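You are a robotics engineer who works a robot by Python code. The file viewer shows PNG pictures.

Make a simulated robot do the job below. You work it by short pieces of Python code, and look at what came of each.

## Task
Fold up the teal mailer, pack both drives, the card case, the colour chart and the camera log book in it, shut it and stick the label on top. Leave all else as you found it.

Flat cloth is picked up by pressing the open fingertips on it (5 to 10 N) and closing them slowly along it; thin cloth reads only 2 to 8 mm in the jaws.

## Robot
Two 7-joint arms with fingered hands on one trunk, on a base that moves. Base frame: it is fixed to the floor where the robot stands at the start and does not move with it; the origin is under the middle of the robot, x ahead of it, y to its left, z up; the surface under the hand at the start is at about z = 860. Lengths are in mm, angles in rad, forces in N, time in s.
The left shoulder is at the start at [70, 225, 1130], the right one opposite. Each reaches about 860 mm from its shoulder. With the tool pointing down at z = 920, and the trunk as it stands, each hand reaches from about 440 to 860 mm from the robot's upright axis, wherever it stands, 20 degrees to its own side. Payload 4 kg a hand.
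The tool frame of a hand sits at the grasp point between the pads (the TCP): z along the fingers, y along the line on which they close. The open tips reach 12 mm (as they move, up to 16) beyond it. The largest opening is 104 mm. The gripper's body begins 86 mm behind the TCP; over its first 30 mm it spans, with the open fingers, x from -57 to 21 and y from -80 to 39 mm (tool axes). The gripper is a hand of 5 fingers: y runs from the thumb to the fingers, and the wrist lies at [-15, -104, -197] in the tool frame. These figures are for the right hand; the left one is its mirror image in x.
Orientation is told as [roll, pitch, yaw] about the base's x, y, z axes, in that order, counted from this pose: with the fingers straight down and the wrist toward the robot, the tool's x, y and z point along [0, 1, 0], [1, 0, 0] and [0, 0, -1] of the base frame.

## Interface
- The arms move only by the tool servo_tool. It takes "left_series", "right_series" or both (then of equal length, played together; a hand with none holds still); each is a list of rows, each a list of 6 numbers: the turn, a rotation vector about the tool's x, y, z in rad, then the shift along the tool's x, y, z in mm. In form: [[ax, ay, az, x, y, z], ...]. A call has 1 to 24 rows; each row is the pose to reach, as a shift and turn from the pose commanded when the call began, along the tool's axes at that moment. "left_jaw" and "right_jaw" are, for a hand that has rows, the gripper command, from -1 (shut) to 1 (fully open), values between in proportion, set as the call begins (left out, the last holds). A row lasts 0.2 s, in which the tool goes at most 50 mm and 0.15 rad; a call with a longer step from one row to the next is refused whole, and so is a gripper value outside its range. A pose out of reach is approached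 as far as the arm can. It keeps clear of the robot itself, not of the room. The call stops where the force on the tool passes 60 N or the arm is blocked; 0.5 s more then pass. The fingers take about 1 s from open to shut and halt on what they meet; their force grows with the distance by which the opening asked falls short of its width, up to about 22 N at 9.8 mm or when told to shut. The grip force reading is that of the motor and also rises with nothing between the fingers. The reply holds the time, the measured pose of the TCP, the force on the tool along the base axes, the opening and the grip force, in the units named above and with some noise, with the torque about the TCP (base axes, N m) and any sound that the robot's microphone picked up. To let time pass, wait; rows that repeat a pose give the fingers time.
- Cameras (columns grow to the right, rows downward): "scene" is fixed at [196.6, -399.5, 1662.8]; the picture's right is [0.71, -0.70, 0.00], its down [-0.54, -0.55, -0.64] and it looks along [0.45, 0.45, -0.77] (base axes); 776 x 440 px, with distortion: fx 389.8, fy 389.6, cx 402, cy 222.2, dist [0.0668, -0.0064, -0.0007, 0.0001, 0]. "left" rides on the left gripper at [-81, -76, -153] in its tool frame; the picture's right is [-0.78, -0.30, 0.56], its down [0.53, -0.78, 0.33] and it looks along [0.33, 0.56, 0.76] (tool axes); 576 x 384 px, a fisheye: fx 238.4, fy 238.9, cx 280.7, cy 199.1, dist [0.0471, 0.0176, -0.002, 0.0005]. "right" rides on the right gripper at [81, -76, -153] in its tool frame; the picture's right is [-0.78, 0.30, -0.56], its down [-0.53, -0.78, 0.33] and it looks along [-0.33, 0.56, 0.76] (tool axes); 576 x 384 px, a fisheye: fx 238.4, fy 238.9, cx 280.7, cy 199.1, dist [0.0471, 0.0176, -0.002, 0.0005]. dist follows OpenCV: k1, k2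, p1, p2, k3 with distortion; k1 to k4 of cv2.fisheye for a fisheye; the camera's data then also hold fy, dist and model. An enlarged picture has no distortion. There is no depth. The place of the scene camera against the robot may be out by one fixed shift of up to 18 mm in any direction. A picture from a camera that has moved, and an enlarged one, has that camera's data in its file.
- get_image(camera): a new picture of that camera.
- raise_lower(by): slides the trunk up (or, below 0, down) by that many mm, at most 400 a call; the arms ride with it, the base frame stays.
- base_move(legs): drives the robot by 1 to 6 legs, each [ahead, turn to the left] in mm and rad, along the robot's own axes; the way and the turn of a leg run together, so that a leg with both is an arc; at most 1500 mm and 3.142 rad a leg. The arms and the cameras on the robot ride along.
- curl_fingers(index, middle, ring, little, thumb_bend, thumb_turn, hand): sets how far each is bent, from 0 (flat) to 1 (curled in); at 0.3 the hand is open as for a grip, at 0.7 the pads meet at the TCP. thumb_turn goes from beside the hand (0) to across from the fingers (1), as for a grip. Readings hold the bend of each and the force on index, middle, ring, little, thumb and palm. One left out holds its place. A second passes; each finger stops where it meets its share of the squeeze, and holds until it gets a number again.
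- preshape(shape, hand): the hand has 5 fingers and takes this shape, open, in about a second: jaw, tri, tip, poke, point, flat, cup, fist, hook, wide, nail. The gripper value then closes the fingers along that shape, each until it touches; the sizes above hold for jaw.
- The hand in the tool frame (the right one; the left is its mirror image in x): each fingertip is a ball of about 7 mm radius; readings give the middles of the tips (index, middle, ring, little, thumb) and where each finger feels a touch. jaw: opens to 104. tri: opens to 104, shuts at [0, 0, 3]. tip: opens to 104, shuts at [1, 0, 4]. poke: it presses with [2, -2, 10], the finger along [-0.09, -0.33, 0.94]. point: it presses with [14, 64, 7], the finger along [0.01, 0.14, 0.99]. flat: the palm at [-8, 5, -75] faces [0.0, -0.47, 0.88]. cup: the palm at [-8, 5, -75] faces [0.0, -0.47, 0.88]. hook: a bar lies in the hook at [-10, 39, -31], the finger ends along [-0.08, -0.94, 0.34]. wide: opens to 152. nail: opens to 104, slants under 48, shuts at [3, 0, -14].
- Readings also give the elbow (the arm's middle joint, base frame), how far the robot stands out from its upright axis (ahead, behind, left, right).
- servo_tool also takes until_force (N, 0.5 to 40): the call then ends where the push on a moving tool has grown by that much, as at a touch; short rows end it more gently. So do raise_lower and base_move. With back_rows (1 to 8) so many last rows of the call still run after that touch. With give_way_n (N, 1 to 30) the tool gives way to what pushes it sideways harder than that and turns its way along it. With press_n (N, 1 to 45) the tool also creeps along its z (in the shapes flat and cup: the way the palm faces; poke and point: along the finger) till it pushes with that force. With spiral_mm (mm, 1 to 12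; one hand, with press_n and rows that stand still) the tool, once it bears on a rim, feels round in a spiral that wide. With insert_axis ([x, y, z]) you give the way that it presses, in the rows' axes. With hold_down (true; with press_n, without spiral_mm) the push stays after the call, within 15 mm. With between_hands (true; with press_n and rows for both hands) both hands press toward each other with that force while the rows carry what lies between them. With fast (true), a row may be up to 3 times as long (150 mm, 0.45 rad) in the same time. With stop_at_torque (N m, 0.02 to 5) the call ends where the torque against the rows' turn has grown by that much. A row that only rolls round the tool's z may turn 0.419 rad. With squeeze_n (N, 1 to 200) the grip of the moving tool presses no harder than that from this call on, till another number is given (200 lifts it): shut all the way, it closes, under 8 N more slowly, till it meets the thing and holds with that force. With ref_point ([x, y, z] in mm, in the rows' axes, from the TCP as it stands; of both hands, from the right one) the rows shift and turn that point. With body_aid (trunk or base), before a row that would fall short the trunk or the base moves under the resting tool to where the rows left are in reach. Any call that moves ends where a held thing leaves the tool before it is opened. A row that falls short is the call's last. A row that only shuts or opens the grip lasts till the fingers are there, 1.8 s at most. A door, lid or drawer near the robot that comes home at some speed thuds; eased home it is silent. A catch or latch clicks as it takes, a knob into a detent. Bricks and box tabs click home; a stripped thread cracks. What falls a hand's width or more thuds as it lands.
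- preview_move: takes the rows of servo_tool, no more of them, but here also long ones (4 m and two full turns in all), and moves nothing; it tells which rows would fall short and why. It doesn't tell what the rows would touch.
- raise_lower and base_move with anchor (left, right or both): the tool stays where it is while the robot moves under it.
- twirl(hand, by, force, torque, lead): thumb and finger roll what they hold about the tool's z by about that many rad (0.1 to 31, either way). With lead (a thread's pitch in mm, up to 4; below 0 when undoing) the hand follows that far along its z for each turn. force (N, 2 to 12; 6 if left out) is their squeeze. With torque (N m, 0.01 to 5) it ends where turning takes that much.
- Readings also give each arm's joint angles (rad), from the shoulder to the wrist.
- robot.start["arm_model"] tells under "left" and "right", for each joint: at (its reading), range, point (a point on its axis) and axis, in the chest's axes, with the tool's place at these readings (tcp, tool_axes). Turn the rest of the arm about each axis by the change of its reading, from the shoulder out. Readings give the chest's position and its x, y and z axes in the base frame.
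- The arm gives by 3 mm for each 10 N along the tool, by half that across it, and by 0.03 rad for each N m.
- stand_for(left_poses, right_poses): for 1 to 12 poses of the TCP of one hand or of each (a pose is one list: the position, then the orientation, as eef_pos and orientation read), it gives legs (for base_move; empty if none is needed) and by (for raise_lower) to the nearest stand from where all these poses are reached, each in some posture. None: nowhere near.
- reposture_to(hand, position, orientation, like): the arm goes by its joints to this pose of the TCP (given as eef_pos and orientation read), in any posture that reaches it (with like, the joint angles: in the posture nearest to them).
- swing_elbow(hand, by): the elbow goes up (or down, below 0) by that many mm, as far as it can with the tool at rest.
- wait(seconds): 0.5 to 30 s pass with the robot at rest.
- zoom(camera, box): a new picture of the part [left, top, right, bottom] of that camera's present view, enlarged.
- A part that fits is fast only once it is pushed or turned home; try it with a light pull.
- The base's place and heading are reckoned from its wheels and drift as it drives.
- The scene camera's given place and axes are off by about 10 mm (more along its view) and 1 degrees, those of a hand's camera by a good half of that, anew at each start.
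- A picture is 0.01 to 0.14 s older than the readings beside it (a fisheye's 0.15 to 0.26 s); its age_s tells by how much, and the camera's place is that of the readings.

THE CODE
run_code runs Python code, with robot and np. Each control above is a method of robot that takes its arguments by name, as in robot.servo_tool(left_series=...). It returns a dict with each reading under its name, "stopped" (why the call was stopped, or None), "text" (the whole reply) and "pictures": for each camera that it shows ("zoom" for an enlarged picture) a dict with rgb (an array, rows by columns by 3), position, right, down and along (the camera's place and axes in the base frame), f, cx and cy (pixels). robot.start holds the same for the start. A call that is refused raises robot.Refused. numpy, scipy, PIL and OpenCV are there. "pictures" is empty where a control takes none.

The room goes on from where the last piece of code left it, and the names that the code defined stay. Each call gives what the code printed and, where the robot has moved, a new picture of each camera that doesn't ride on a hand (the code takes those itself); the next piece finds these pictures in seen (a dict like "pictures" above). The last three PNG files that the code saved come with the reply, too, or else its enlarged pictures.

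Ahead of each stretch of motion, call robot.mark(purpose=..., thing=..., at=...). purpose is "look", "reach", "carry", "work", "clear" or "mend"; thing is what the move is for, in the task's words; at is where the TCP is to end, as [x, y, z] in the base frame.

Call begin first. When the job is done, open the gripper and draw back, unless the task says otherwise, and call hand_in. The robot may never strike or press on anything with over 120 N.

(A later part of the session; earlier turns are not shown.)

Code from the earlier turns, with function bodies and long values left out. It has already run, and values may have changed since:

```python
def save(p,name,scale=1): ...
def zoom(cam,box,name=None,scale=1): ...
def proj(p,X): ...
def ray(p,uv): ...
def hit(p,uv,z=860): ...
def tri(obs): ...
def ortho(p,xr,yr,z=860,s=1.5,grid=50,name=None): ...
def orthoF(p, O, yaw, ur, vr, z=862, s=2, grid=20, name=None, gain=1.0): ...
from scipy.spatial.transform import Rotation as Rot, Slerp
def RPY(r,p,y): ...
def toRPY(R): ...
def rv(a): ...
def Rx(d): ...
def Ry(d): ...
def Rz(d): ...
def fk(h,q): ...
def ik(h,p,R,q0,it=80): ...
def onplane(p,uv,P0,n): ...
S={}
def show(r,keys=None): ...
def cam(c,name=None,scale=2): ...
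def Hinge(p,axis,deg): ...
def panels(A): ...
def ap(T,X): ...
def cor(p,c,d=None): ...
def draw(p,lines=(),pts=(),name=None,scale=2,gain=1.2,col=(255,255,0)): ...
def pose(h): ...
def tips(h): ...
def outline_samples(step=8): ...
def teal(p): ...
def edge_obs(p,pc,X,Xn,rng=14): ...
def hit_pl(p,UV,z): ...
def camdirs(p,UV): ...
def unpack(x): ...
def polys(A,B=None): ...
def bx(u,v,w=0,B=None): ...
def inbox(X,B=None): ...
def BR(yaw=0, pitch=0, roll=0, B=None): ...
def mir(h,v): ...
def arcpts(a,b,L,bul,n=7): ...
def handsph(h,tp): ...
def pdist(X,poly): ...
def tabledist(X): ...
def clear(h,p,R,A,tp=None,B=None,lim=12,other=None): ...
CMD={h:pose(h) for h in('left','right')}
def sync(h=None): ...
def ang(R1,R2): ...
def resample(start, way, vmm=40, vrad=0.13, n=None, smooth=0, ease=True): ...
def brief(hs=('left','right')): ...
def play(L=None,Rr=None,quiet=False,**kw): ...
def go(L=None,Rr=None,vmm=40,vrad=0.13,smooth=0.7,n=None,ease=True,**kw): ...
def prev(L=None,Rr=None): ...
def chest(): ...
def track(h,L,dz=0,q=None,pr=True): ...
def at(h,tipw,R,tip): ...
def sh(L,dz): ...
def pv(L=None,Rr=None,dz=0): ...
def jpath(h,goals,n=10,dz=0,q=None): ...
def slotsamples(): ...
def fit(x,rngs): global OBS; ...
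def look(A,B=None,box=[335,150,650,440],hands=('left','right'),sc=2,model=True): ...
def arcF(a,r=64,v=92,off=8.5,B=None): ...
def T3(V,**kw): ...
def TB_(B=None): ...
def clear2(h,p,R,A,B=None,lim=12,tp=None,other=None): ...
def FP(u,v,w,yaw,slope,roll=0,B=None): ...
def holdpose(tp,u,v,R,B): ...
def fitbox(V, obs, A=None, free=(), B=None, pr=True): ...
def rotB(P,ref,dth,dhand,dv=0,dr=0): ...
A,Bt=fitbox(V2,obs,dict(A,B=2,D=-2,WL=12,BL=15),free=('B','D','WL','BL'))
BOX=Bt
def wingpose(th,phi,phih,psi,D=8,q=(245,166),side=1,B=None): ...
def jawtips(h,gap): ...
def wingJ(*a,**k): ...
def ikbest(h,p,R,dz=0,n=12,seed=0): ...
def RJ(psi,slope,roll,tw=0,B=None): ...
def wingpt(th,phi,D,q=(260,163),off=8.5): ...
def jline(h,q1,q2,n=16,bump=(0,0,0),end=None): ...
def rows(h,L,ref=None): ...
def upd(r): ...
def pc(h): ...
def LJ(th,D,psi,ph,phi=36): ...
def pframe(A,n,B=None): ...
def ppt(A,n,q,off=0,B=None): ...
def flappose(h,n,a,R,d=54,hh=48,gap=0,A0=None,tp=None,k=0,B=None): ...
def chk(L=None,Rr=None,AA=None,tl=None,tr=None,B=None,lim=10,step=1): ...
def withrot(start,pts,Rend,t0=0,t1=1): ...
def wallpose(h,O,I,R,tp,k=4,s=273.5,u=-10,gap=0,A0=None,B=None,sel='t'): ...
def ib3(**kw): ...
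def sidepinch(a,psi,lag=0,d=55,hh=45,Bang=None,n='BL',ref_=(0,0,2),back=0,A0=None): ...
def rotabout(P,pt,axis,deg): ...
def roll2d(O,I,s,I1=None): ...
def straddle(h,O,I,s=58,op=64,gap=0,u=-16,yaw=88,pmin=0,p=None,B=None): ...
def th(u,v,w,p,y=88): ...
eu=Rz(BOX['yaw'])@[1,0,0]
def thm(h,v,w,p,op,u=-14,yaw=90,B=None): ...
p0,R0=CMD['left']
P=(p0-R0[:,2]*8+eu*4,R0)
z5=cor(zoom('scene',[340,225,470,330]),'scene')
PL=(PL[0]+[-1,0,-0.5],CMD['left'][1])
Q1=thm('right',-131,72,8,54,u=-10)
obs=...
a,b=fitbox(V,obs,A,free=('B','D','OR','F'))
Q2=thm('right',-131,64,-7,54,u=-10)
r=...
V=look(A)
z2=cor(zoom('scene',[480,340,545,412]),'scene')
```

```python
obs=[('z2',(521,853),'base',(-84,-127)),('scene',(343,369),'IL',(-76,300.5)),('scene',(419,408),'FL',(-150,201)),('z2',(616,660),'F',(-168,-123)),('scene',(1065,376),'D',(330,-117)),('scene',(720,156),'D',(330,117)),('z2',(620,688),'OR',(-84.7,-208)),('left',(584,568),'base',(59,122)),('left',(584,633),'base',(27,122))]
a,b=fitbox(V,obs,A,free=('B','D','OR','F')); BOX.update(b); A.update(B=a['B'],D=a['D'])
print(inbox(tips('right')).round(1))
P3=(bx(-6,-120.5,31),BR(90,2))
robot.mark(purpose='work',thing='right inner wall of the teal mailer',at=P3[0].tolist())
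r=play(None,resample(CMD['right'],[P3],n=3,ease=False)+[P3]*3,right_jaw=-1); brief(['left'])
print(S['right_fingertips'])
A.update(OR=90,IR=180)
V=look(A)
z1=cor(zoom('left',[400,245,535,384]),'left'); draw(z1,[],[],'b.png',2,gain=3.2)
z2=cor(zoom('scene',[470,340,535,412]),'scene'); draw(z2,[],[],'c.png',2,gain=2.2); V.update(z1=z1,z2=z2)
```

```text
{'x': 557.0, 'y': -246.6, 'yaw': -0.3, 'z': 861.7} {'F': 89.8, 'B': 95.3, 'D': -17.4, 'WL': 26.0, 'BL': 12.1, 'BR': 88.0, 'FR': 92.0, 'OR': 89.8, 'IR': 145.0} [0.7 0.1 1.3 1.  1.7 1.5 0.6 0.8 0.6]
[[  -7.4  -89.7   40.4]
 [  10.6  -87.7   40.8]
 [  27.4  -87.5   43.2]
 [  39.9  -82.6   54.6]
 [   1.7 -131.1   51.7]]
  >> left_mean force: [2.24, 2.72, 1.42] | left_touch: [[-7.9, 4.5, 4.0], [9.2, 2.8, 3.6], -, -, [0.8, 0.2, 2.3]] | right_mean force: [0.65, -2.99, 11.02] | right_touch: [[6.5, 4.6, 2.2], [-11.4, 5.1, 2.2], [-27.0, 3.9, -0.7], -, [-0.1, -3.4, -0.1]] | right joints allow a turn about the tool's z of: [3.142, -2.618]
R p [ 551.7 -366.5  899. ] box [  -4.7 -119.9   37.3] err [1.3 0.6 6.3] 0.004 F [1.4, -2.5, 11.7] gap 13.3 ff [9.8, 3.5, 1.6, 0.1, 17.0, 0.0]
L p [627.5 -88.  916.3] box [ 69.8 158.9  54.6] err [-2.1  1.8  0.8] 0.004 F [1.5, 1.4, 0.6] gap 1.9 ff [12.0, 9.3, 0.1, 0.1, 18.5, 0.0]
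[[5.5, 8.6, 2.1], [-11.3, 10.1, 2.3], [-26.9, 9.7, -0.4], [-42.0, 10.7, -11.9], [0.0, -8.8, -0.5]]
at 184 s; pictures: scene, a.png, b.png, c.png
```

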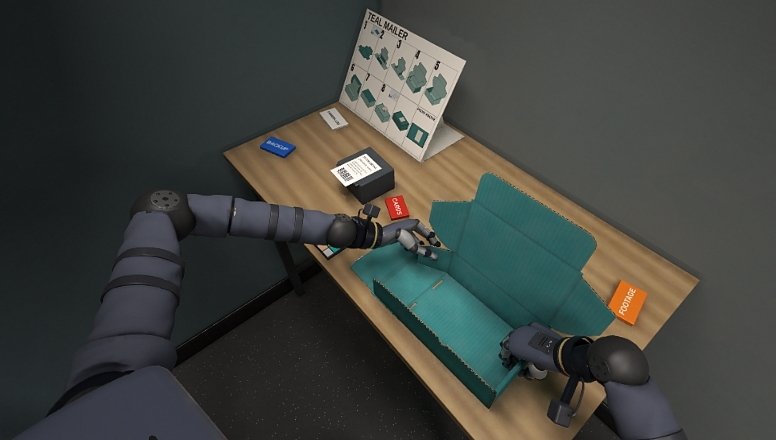

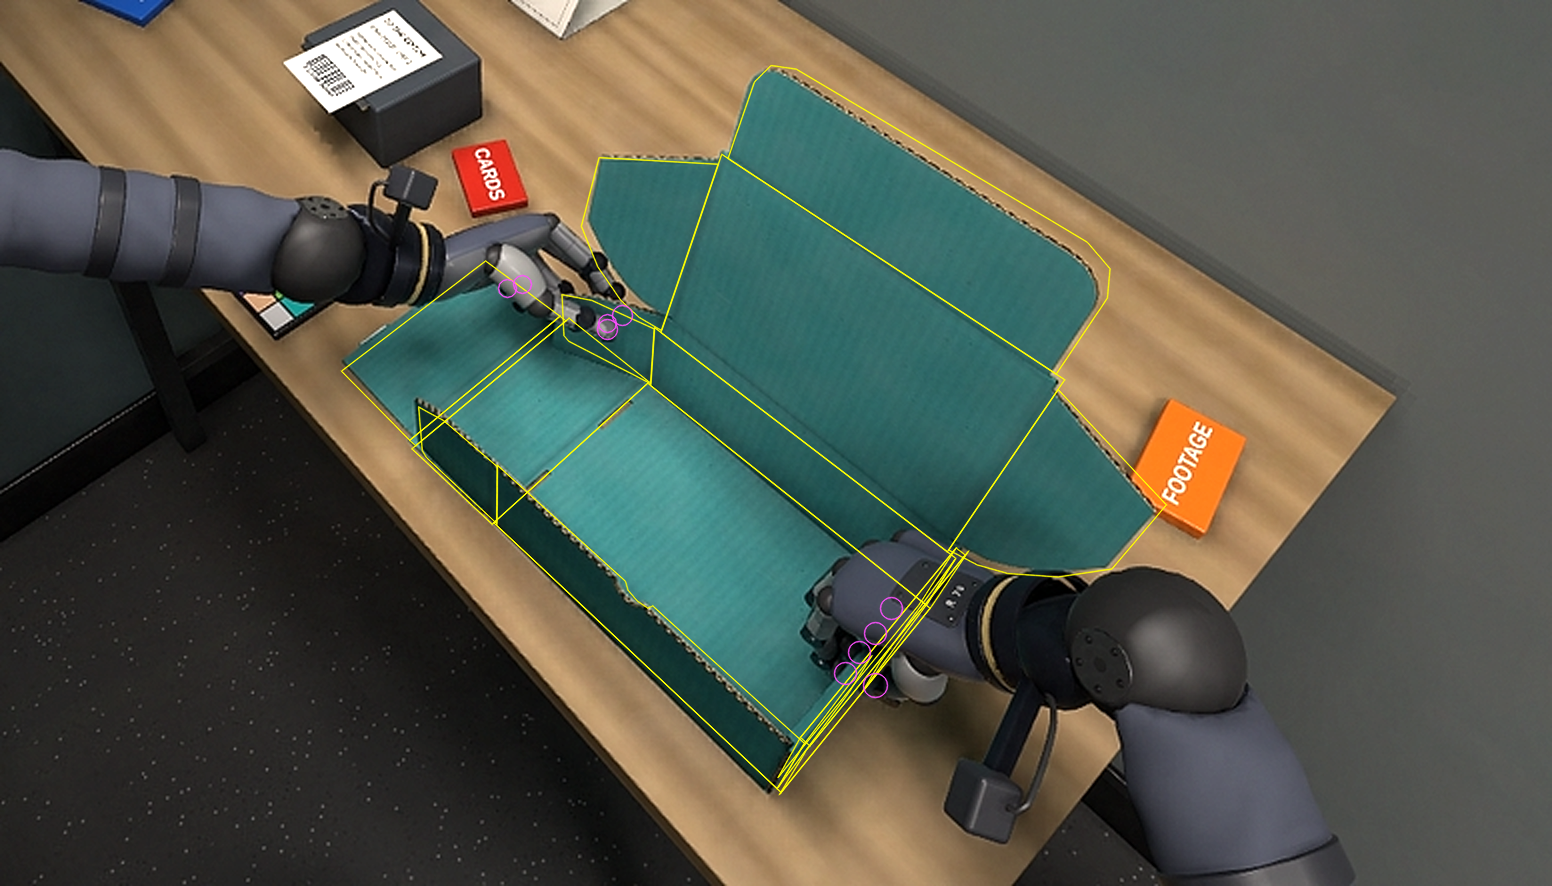

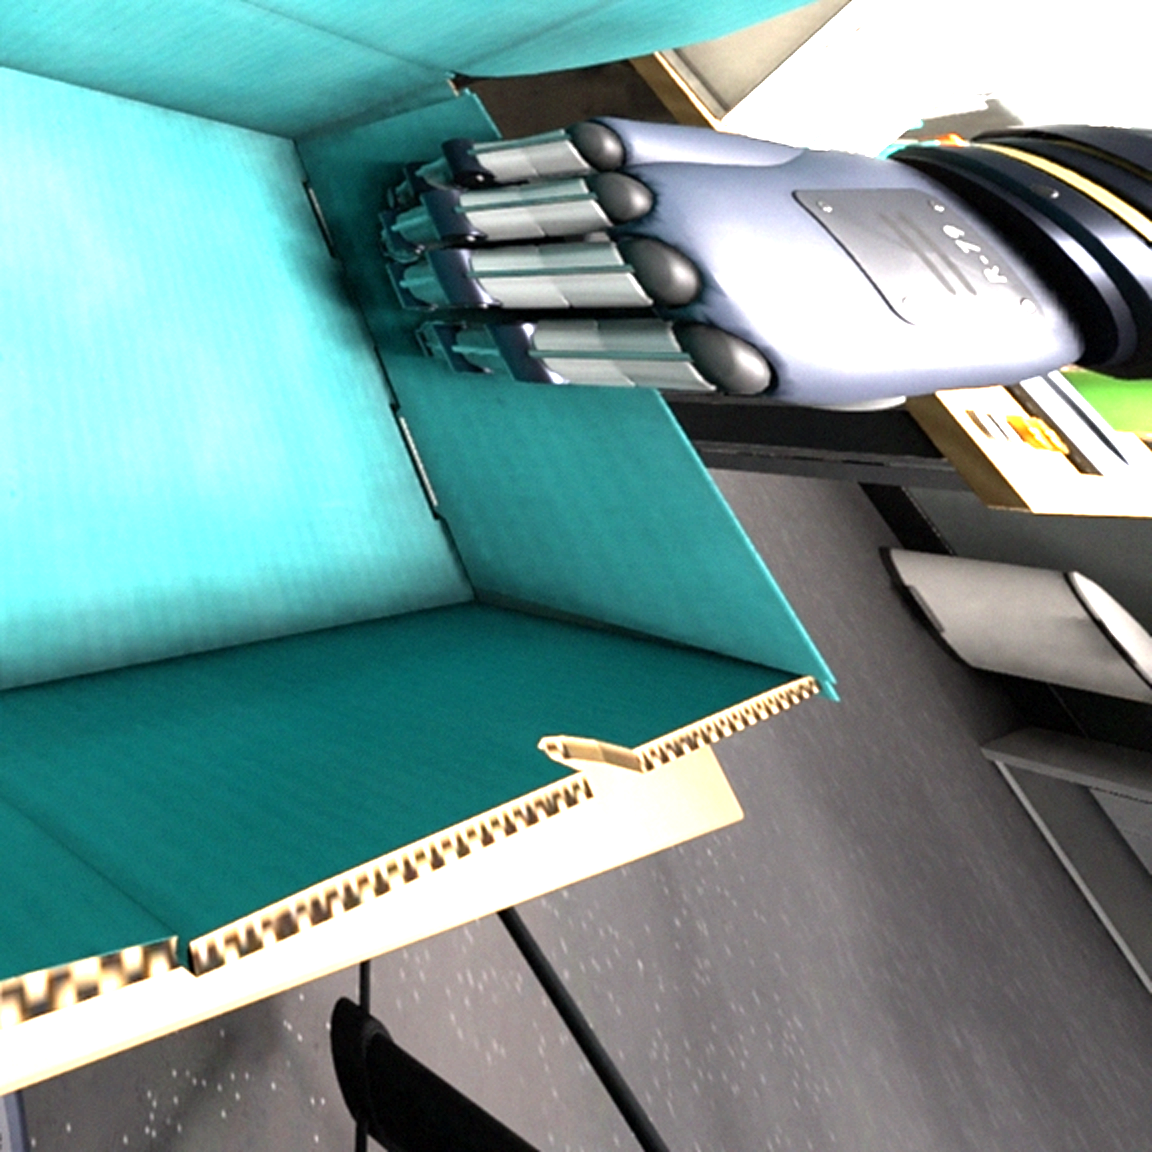

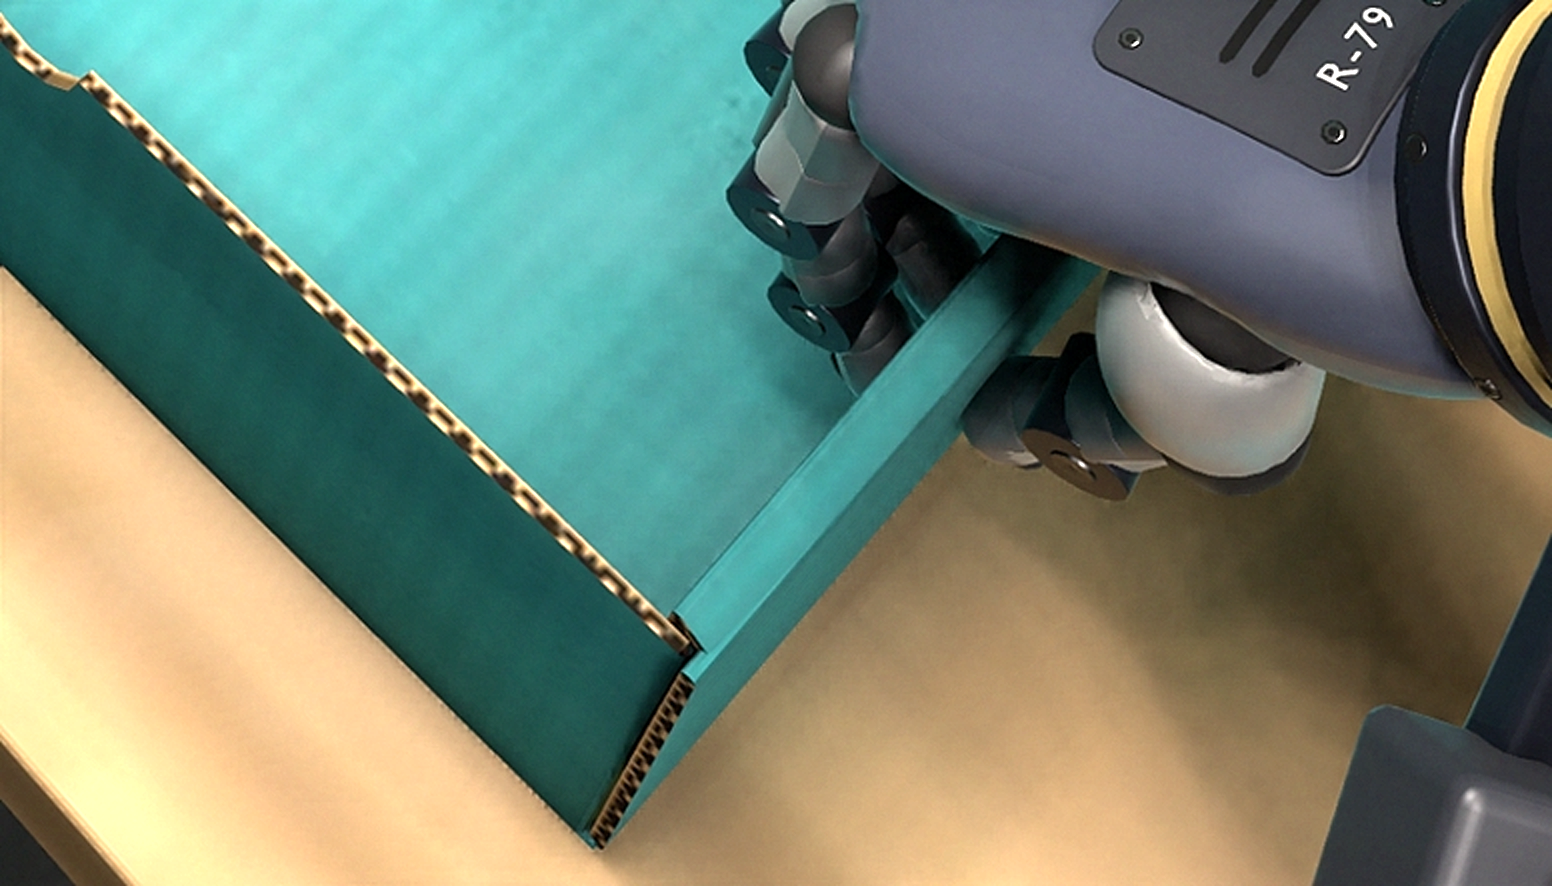

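```python
print([l for l in r['text'].split('\n') if 'ound' in l or 'lick' in l])
z1=cor(zoom('left',[428,315,468,355]),'left'); draw(z1,[],[],'a.png',2,gain=3.5)
z3=cor(zoom('right',[170,120,290,240]),'right'); draw(z3,[],[],'b.png',2,gain=2.0)
z4=cor(zoom('left',[415,255,475,305]),'left'); draw(z4,[],[],'c.png',2,gain=3.5)
V.update(z3=z3)
```

```text
[]
at 184 s; pictures: a.png, b.png, c.png
```

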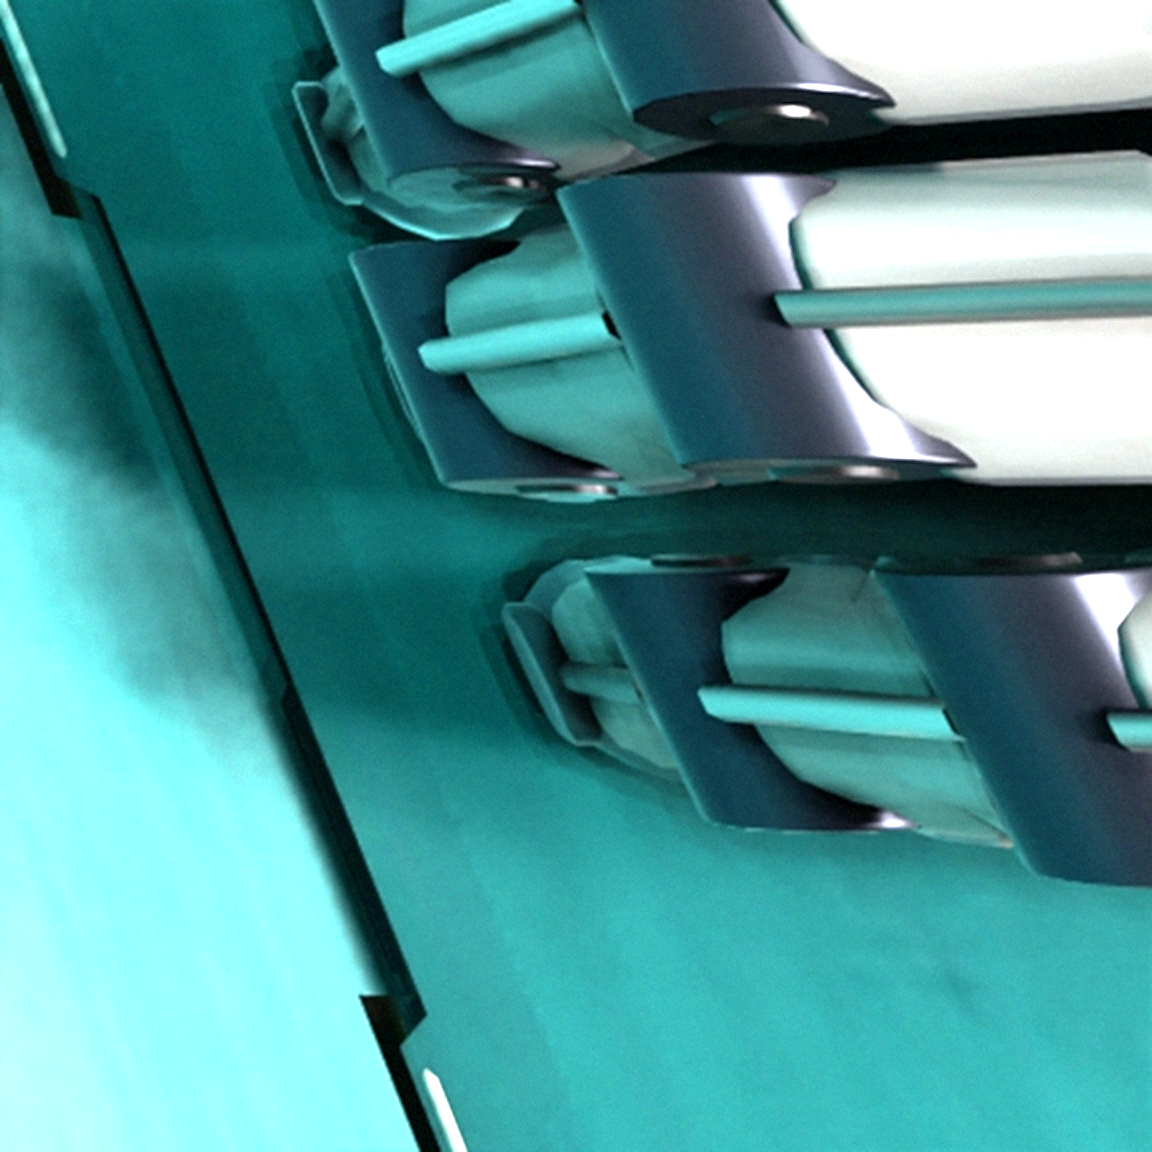

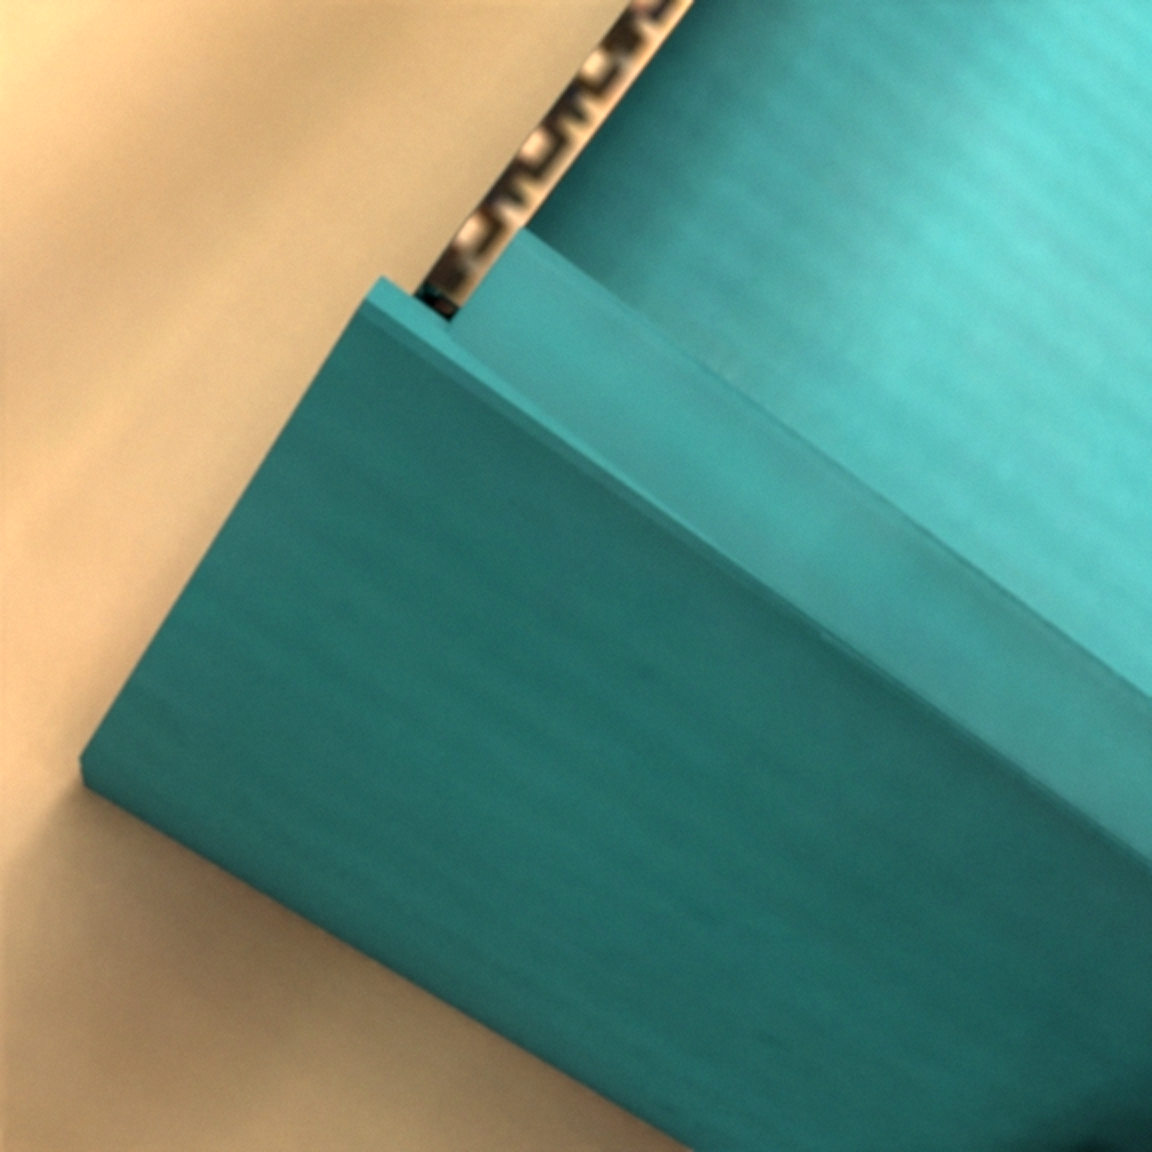

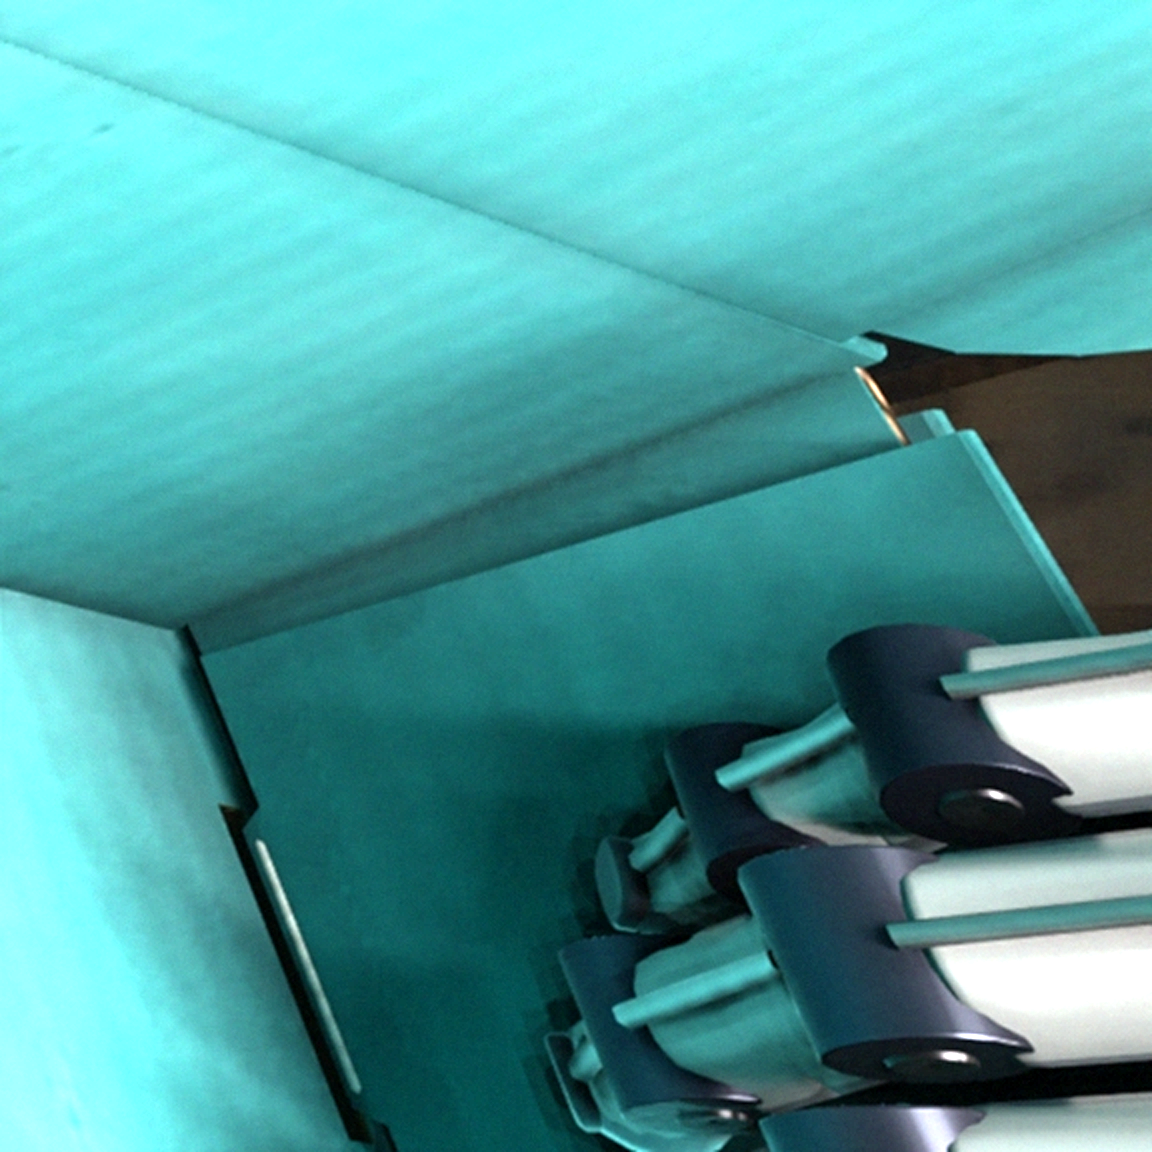

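```python
BOX.update(x=554.5,y=-244.5,yaw=-1.4)
ev=Rz(BOX['yaw'])@[0,1,0]; eu=Rz(BOX['yaw'])@[1,0,0]
pr,Rr0=pose('right'); print(inbox(pr))
Rt=Rot.from_rotvec(-ev*np.radians(14)).as_matrix()@BR(90,-11)
b0=inbox(pr)
Pa=(bx(b0[0],b0[1]-0.5,23),Rt); Pb=(bx(b0[0],b0[1]-0.5,2),Rt)
print(clear('right',*Pa,dict(A,B=84),lim=12)); pv(None,[Pa,Pb])
robot.mark(purpose='work',thing='right inner wall of the teal mailer (tabs into slots)',at=Pb[0].tolist())
r=go(Rr=[Pa],n=3,ease=False)
r=go(Rr=[Pb],n=5,ease=False,until_force=22)
print(S['right_fingertips'],S.get('right_touch'))
z1=cor(zoom('left',[400,245,535,384]),'left'); draw(z1,[],[],'b.png',2,gain=3.2)
z2=cor(zoom('scene',[470,340,535,412]),'scene'); draw(z2,[],[],'c.png',2,gain=2.2); V.update(z1=z1,z2=z2)
```

```text
[   0.18 -122.03   37.3 ]
{'FR': ('iT', -4), 'BR': ('l4', -3), 'OR': ('l4', -2), 'SR': ('l4', -7), 'IR': ('l4', -8)}
every row is in reach
  >> left_touch: [[-8.0, 3.8, 3.9], [9.5, 3.5, 2.9], -, -, [0.9, -0.3, 2.4]] | right_touch: [[6.1, 5.1, 1.6], [-9.4, 5.1, 1.2], [-26.9, 4.9, -1.3], [-43.0, 7.5, -13.1], [-1.2, -4.8, 1.2]] | right joints allow a turn about the tool's z of: [2.094, -2.967]
R p [ 550.6 -366.1  893.3] box [  -0.9 -121.7   31.6] err [-1.1  0.9  8.6] 0.007 F [-0.3, -2.4, 15.2] gap 13.4 ff [8.8, 5.3, 2.2, 2.6, 21.2, 0.0]
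  >> left_touch: [[-8.3, 3.6, 4.4], [9.0, 3.3, 2.0], -, -, [1.9, 0.3, 1.8]] | right_touch: [[5.4, 5.0, 2.0], [-11.1, 6.6, 1.7], [-27.8, 6.0, -0.5], [-42.3, 7.8, -12.4], [-1.9, -4.5, 1.3]] | right joints allow a turn about the tool's z of: [2.094, -2.967]
R p [ 550.3 -368.1  877.5] box [  -1.2 -123.7   15.8] err [-1.4 -1.1 13.8] 0.016 F [-2.2, -5.1, 25.3] gap 13.4 ff [9.1, 3.6, 2.6, 3.3, 24.2, 4.1]
[[4.9, 9.2, 2.8], [-10.9, 11.3, 3.1], [-27.4, 11.4, 0.0], [-43.1, 13.6, -12.2], [-1.4, -8.2, 0.8]] [[5.4, 5.0, 2.0], [-11.1, 6.6, 1.7], [-27.8, 6.0, -0.5], [-42.3, 7.8, -12.4], [-1.9, -4.5, 1.3]]
at 187 s; pictures: scene, b.png, c.png
```

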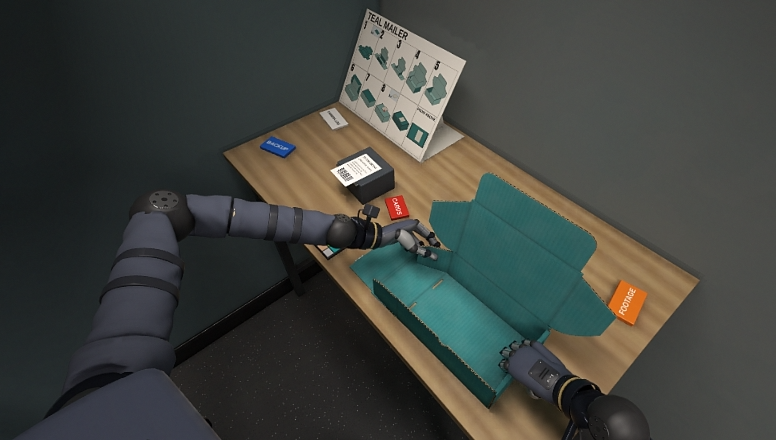

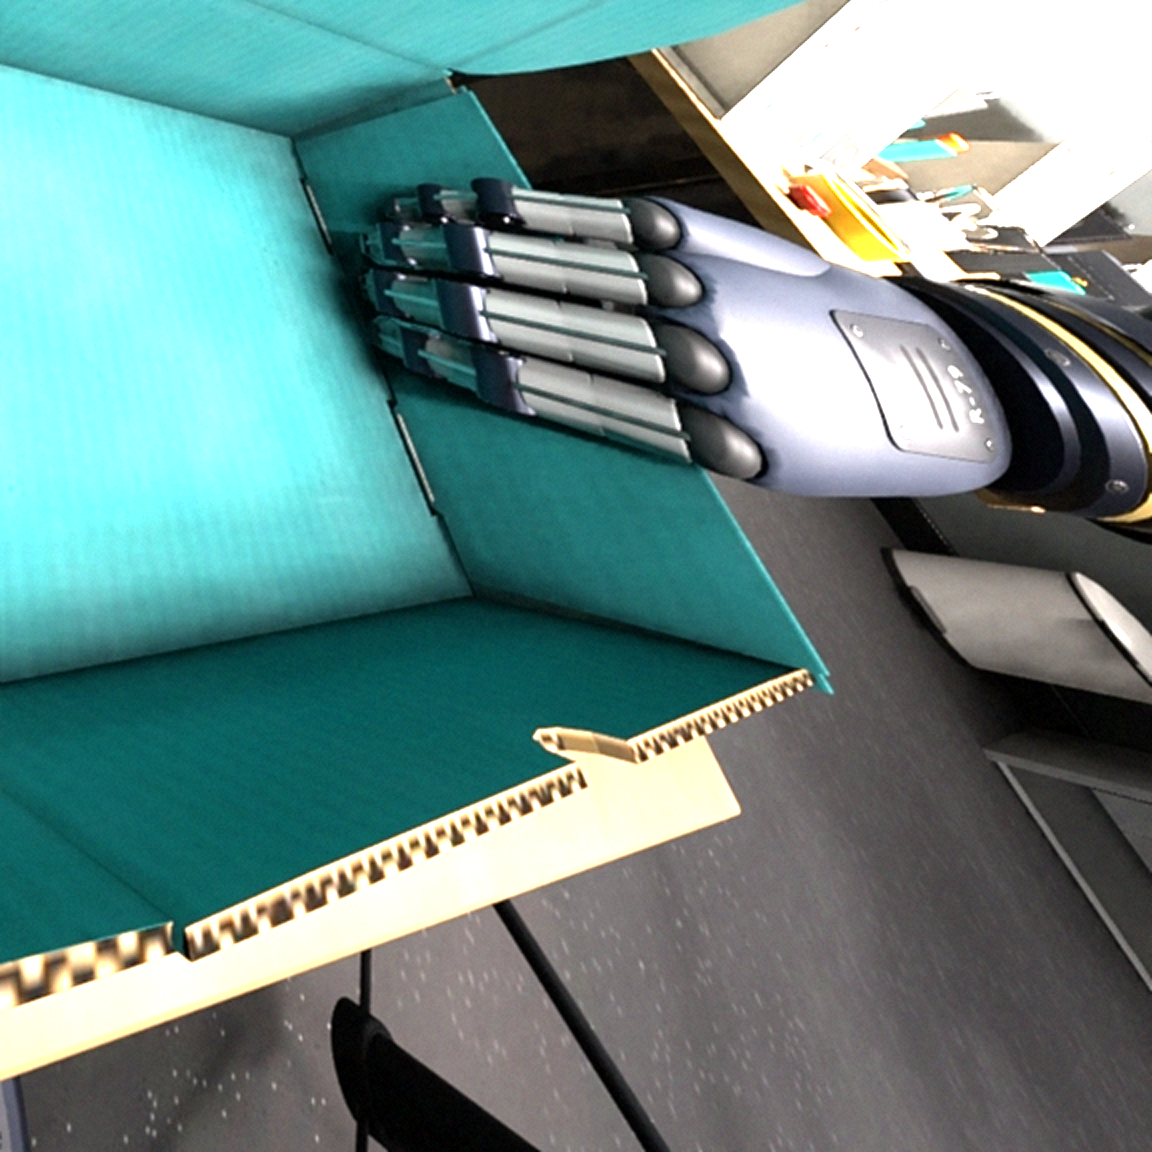

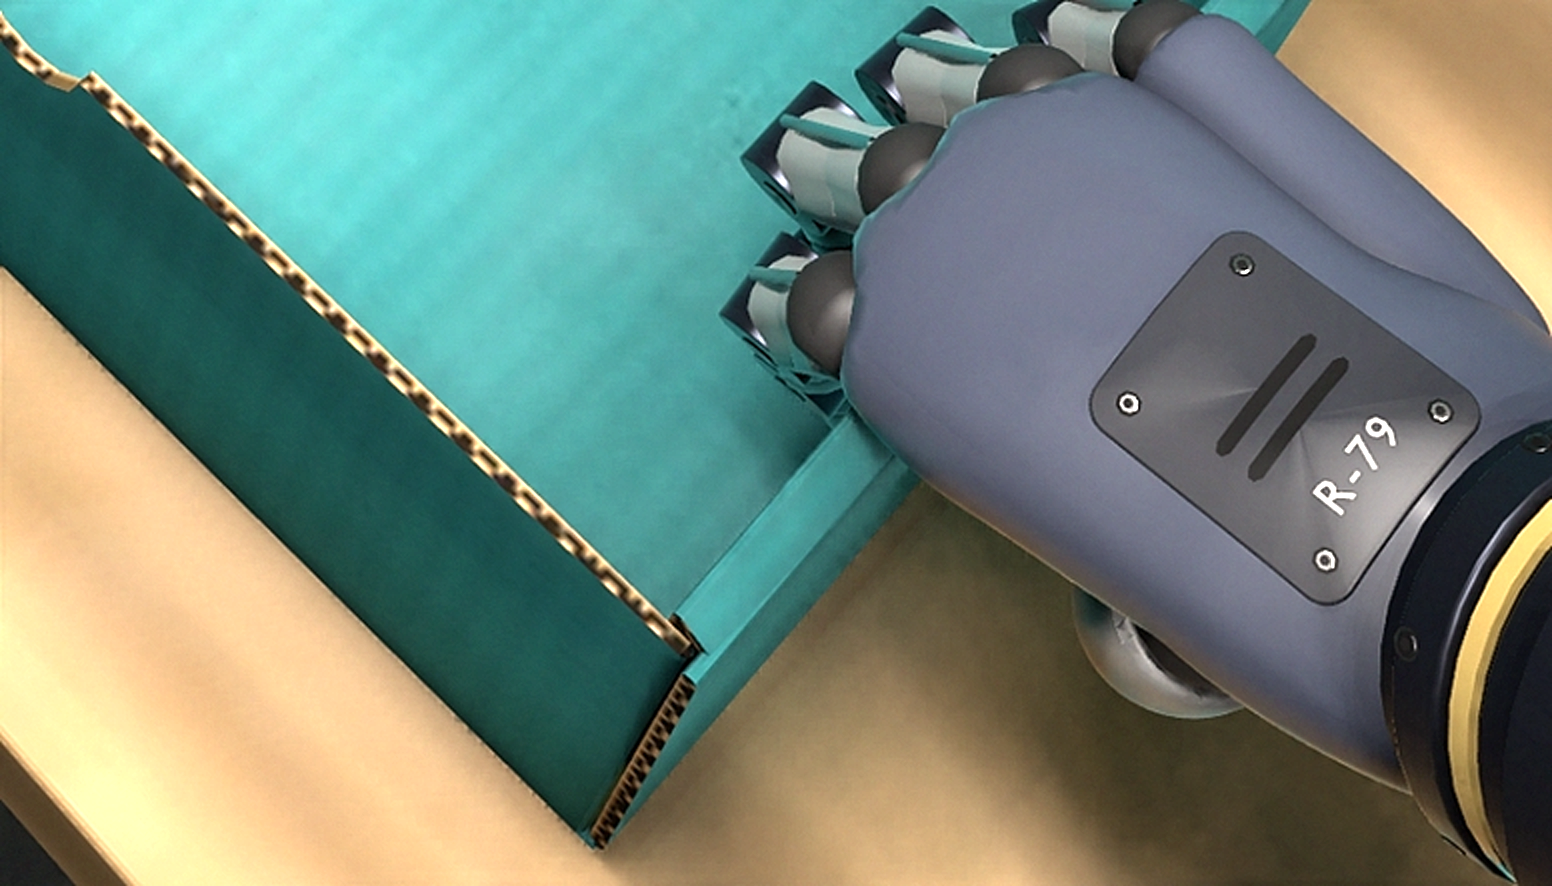

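```python
p0,R0=CMD['right']; Pc=(p0-[0,0,11],R0)
robot.mark(purpose='work',thing='right inner wall of the teal mailer (tabs into slots)',at=Pc[0].tolist())
r=go(Rr=[Pc],n=3,ease=False,until_force=24)
print(S['right_fingertips'],S.get('right_touch'))
z1=cor(zoom('left',[400,245,535,384]),'left'); draw(z1,[],[],'b.png',2,gain=3.2)
z4=cor(zoom('left',[415,255,475,305]),'left'); draw(z4,[],[],'c.png',2,gain=3.5)
```

```text
>> left_touch: [[-8.1, 3.8, 3.9], [9.4, 2.9, 4.8], -, -, [1.1, 0.0, 1.7]] | right_touch: [[5.1, 6.3, 1.8], [-11.5, 6.2, 2.6], [-27.9, 5.7, 0.0], [-42.4, 8.3, -13.0], [-1.6, -4.4, 1.9]] | right joints allow a turn about the tool's z of: [2.443, -2.967]
R p [ 551.  -366.5  875.6] box [  -0.5 -122.    13.9] err [-0.7  0.5 22.9] 0.014 F [-1.8, -6.8, 41.0] gap 13.4 ff [8.4, 3.2, 2.5, 3.9, 26.3, 17.6]
[[4.9, 9.2, 2.8], [-10.9, 11.3, 3.1], [-27.4, 11.4, 0.0], [-43.1, 13.6, -12.2], [-1.4, -8.2, 0.8]] [[5.1, 6.3, 1.8], [-11.5, 6.2, 2.6], [-27.9, 5.7, 0.0], [-42.4, 8.3, -13.0], [-1.6, -4.4, 1.9]]
at 188 s; pictures: scene, b.png, c.png
```

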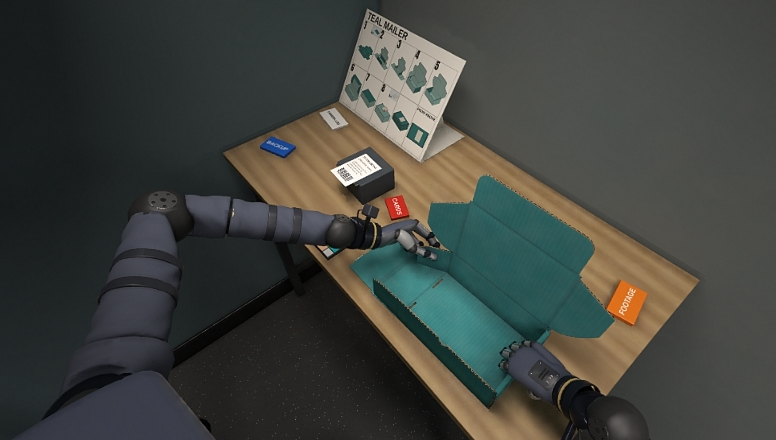

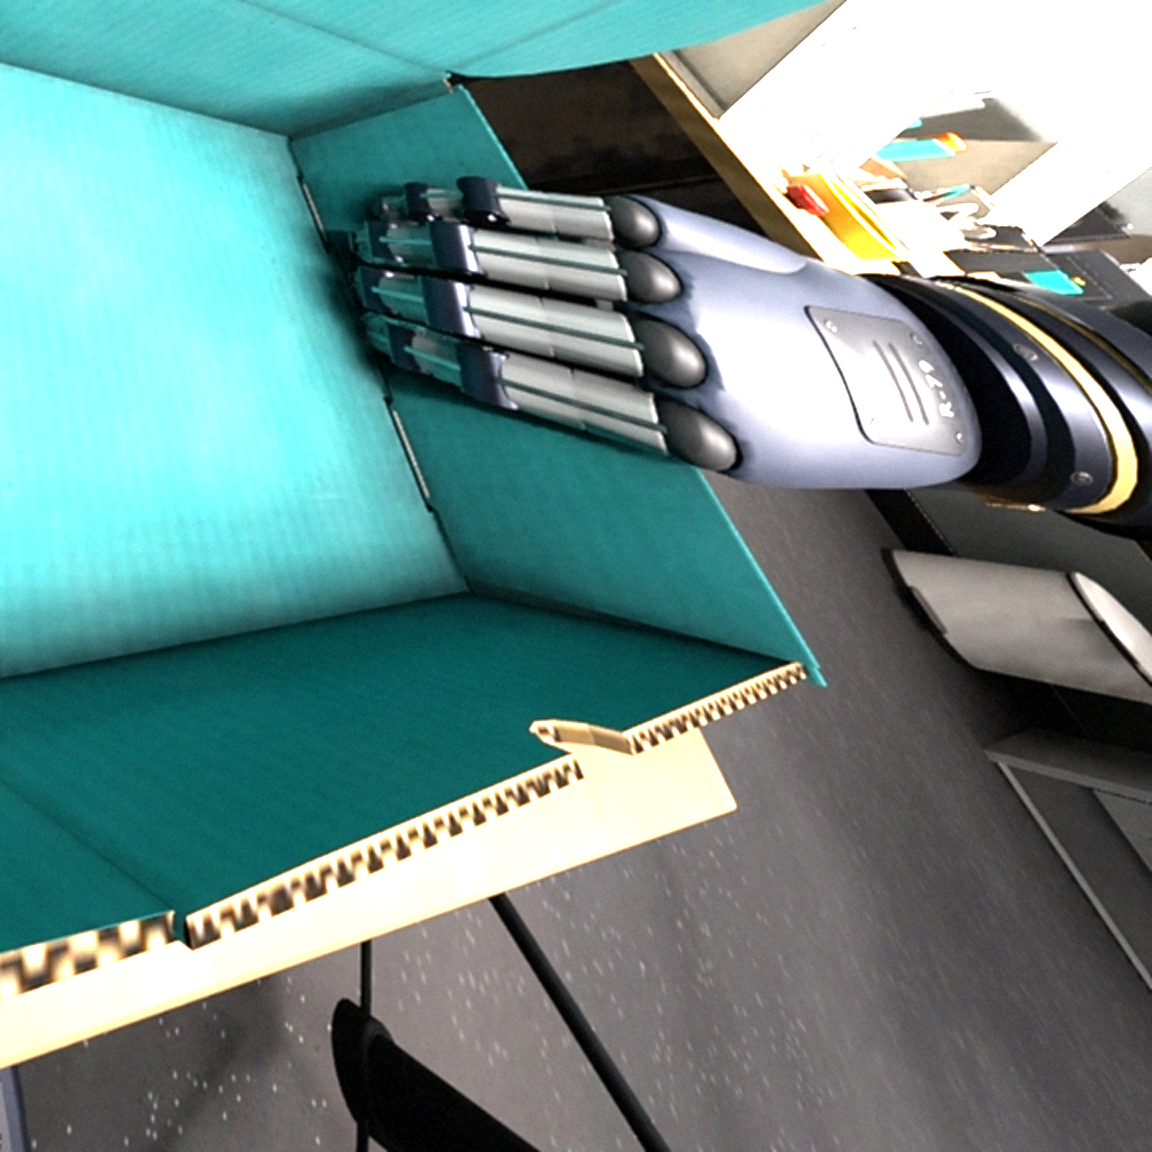

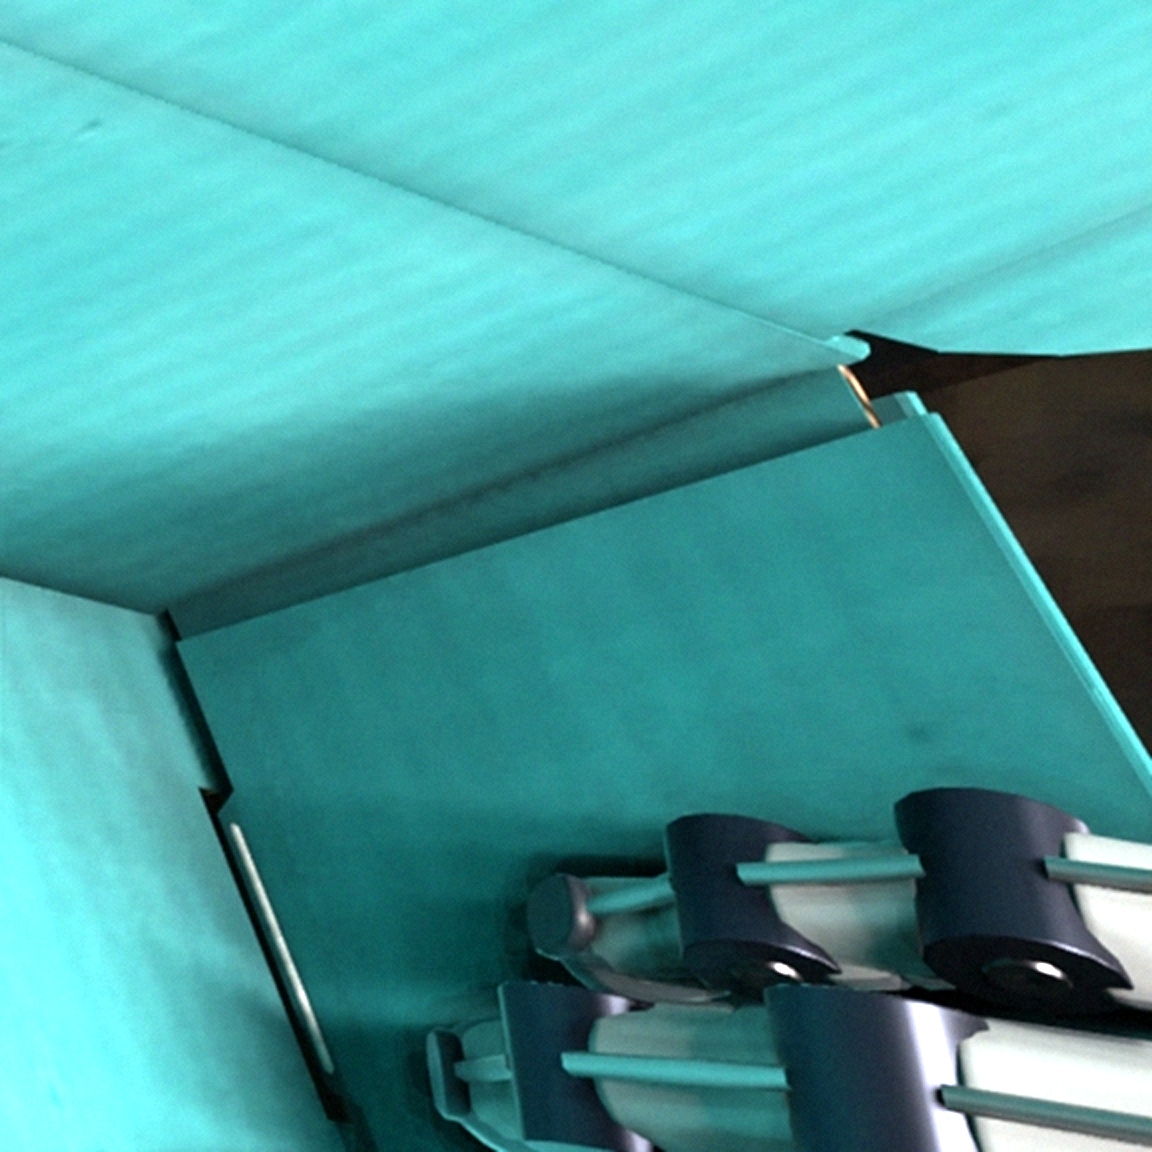

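```python
pr,Rr0=pose('right'); cp=pr+Rr0@[18,14,-70]; print(inbox(cp))
Pd=rotabout(CMD['right'],cp+(CMD['right'][0]-pr),-ev,7)
robot.mark(purpose='work',thing='right inner wall of the teal mailer (tabs into slots)',at=Pd[0].tolist())
r=play(None,resample(CMD['right'],[Pd],n=4,ease=False)+[Pd],right_jaw=-1,squeeze_n=9)
print(S['right_fingertips'],S.get('right_touch'))
z1=cor(zoom('left',[400,245,535,384]),'left'); draw(z1,[],[],'b.png',2,gain=3.2)
z4=cor(zoom('left',[415,255,475,305]),'left'); draw(z4,[],[],'c.png',2,gain=3.5)
```

```text
[ -36.08 -121.88   78.36]
  >> left_touch: [[-7.9, 3.6, 4.2], [9.3, 3.6, 3.2], -, -, [0.8, 0.0, 2.4]] | right_touch: [[6.0, 3.8, 1.2], -, [-28.1, 5.3, -0.3], [-42.1, 7.0, -13.4], [2.7, -6.0, 2.8]] | right joints allow a turn about the tool's z of: [2.618, -3.665]
R p [ 556.  -365.8  877.6] box [   4.5 -121.2   15.9] err [-3.3  1.4 20.1] 0.038 F [-1.1, -5.3, 35.0] gap 14.3 ff [1.4, 0.2, 0.4, 0.7, 7.9, 34.1]
[[6.5, 10.5, 2.0], [-10.9, 11.3, 3.1], [-27.4, 11.4, 0.0], [-42.4, 13.0, -12.2], [1.7, -11.4, 2.1]] [[6.0, 3.8, 1.2], None, [-28.1, 5.3, -0.3], [-42.1, 7.0, -13.4], [2.7, -6.0, 2.8]]
at 189 s; pictures: scene, b.png, c.png
```

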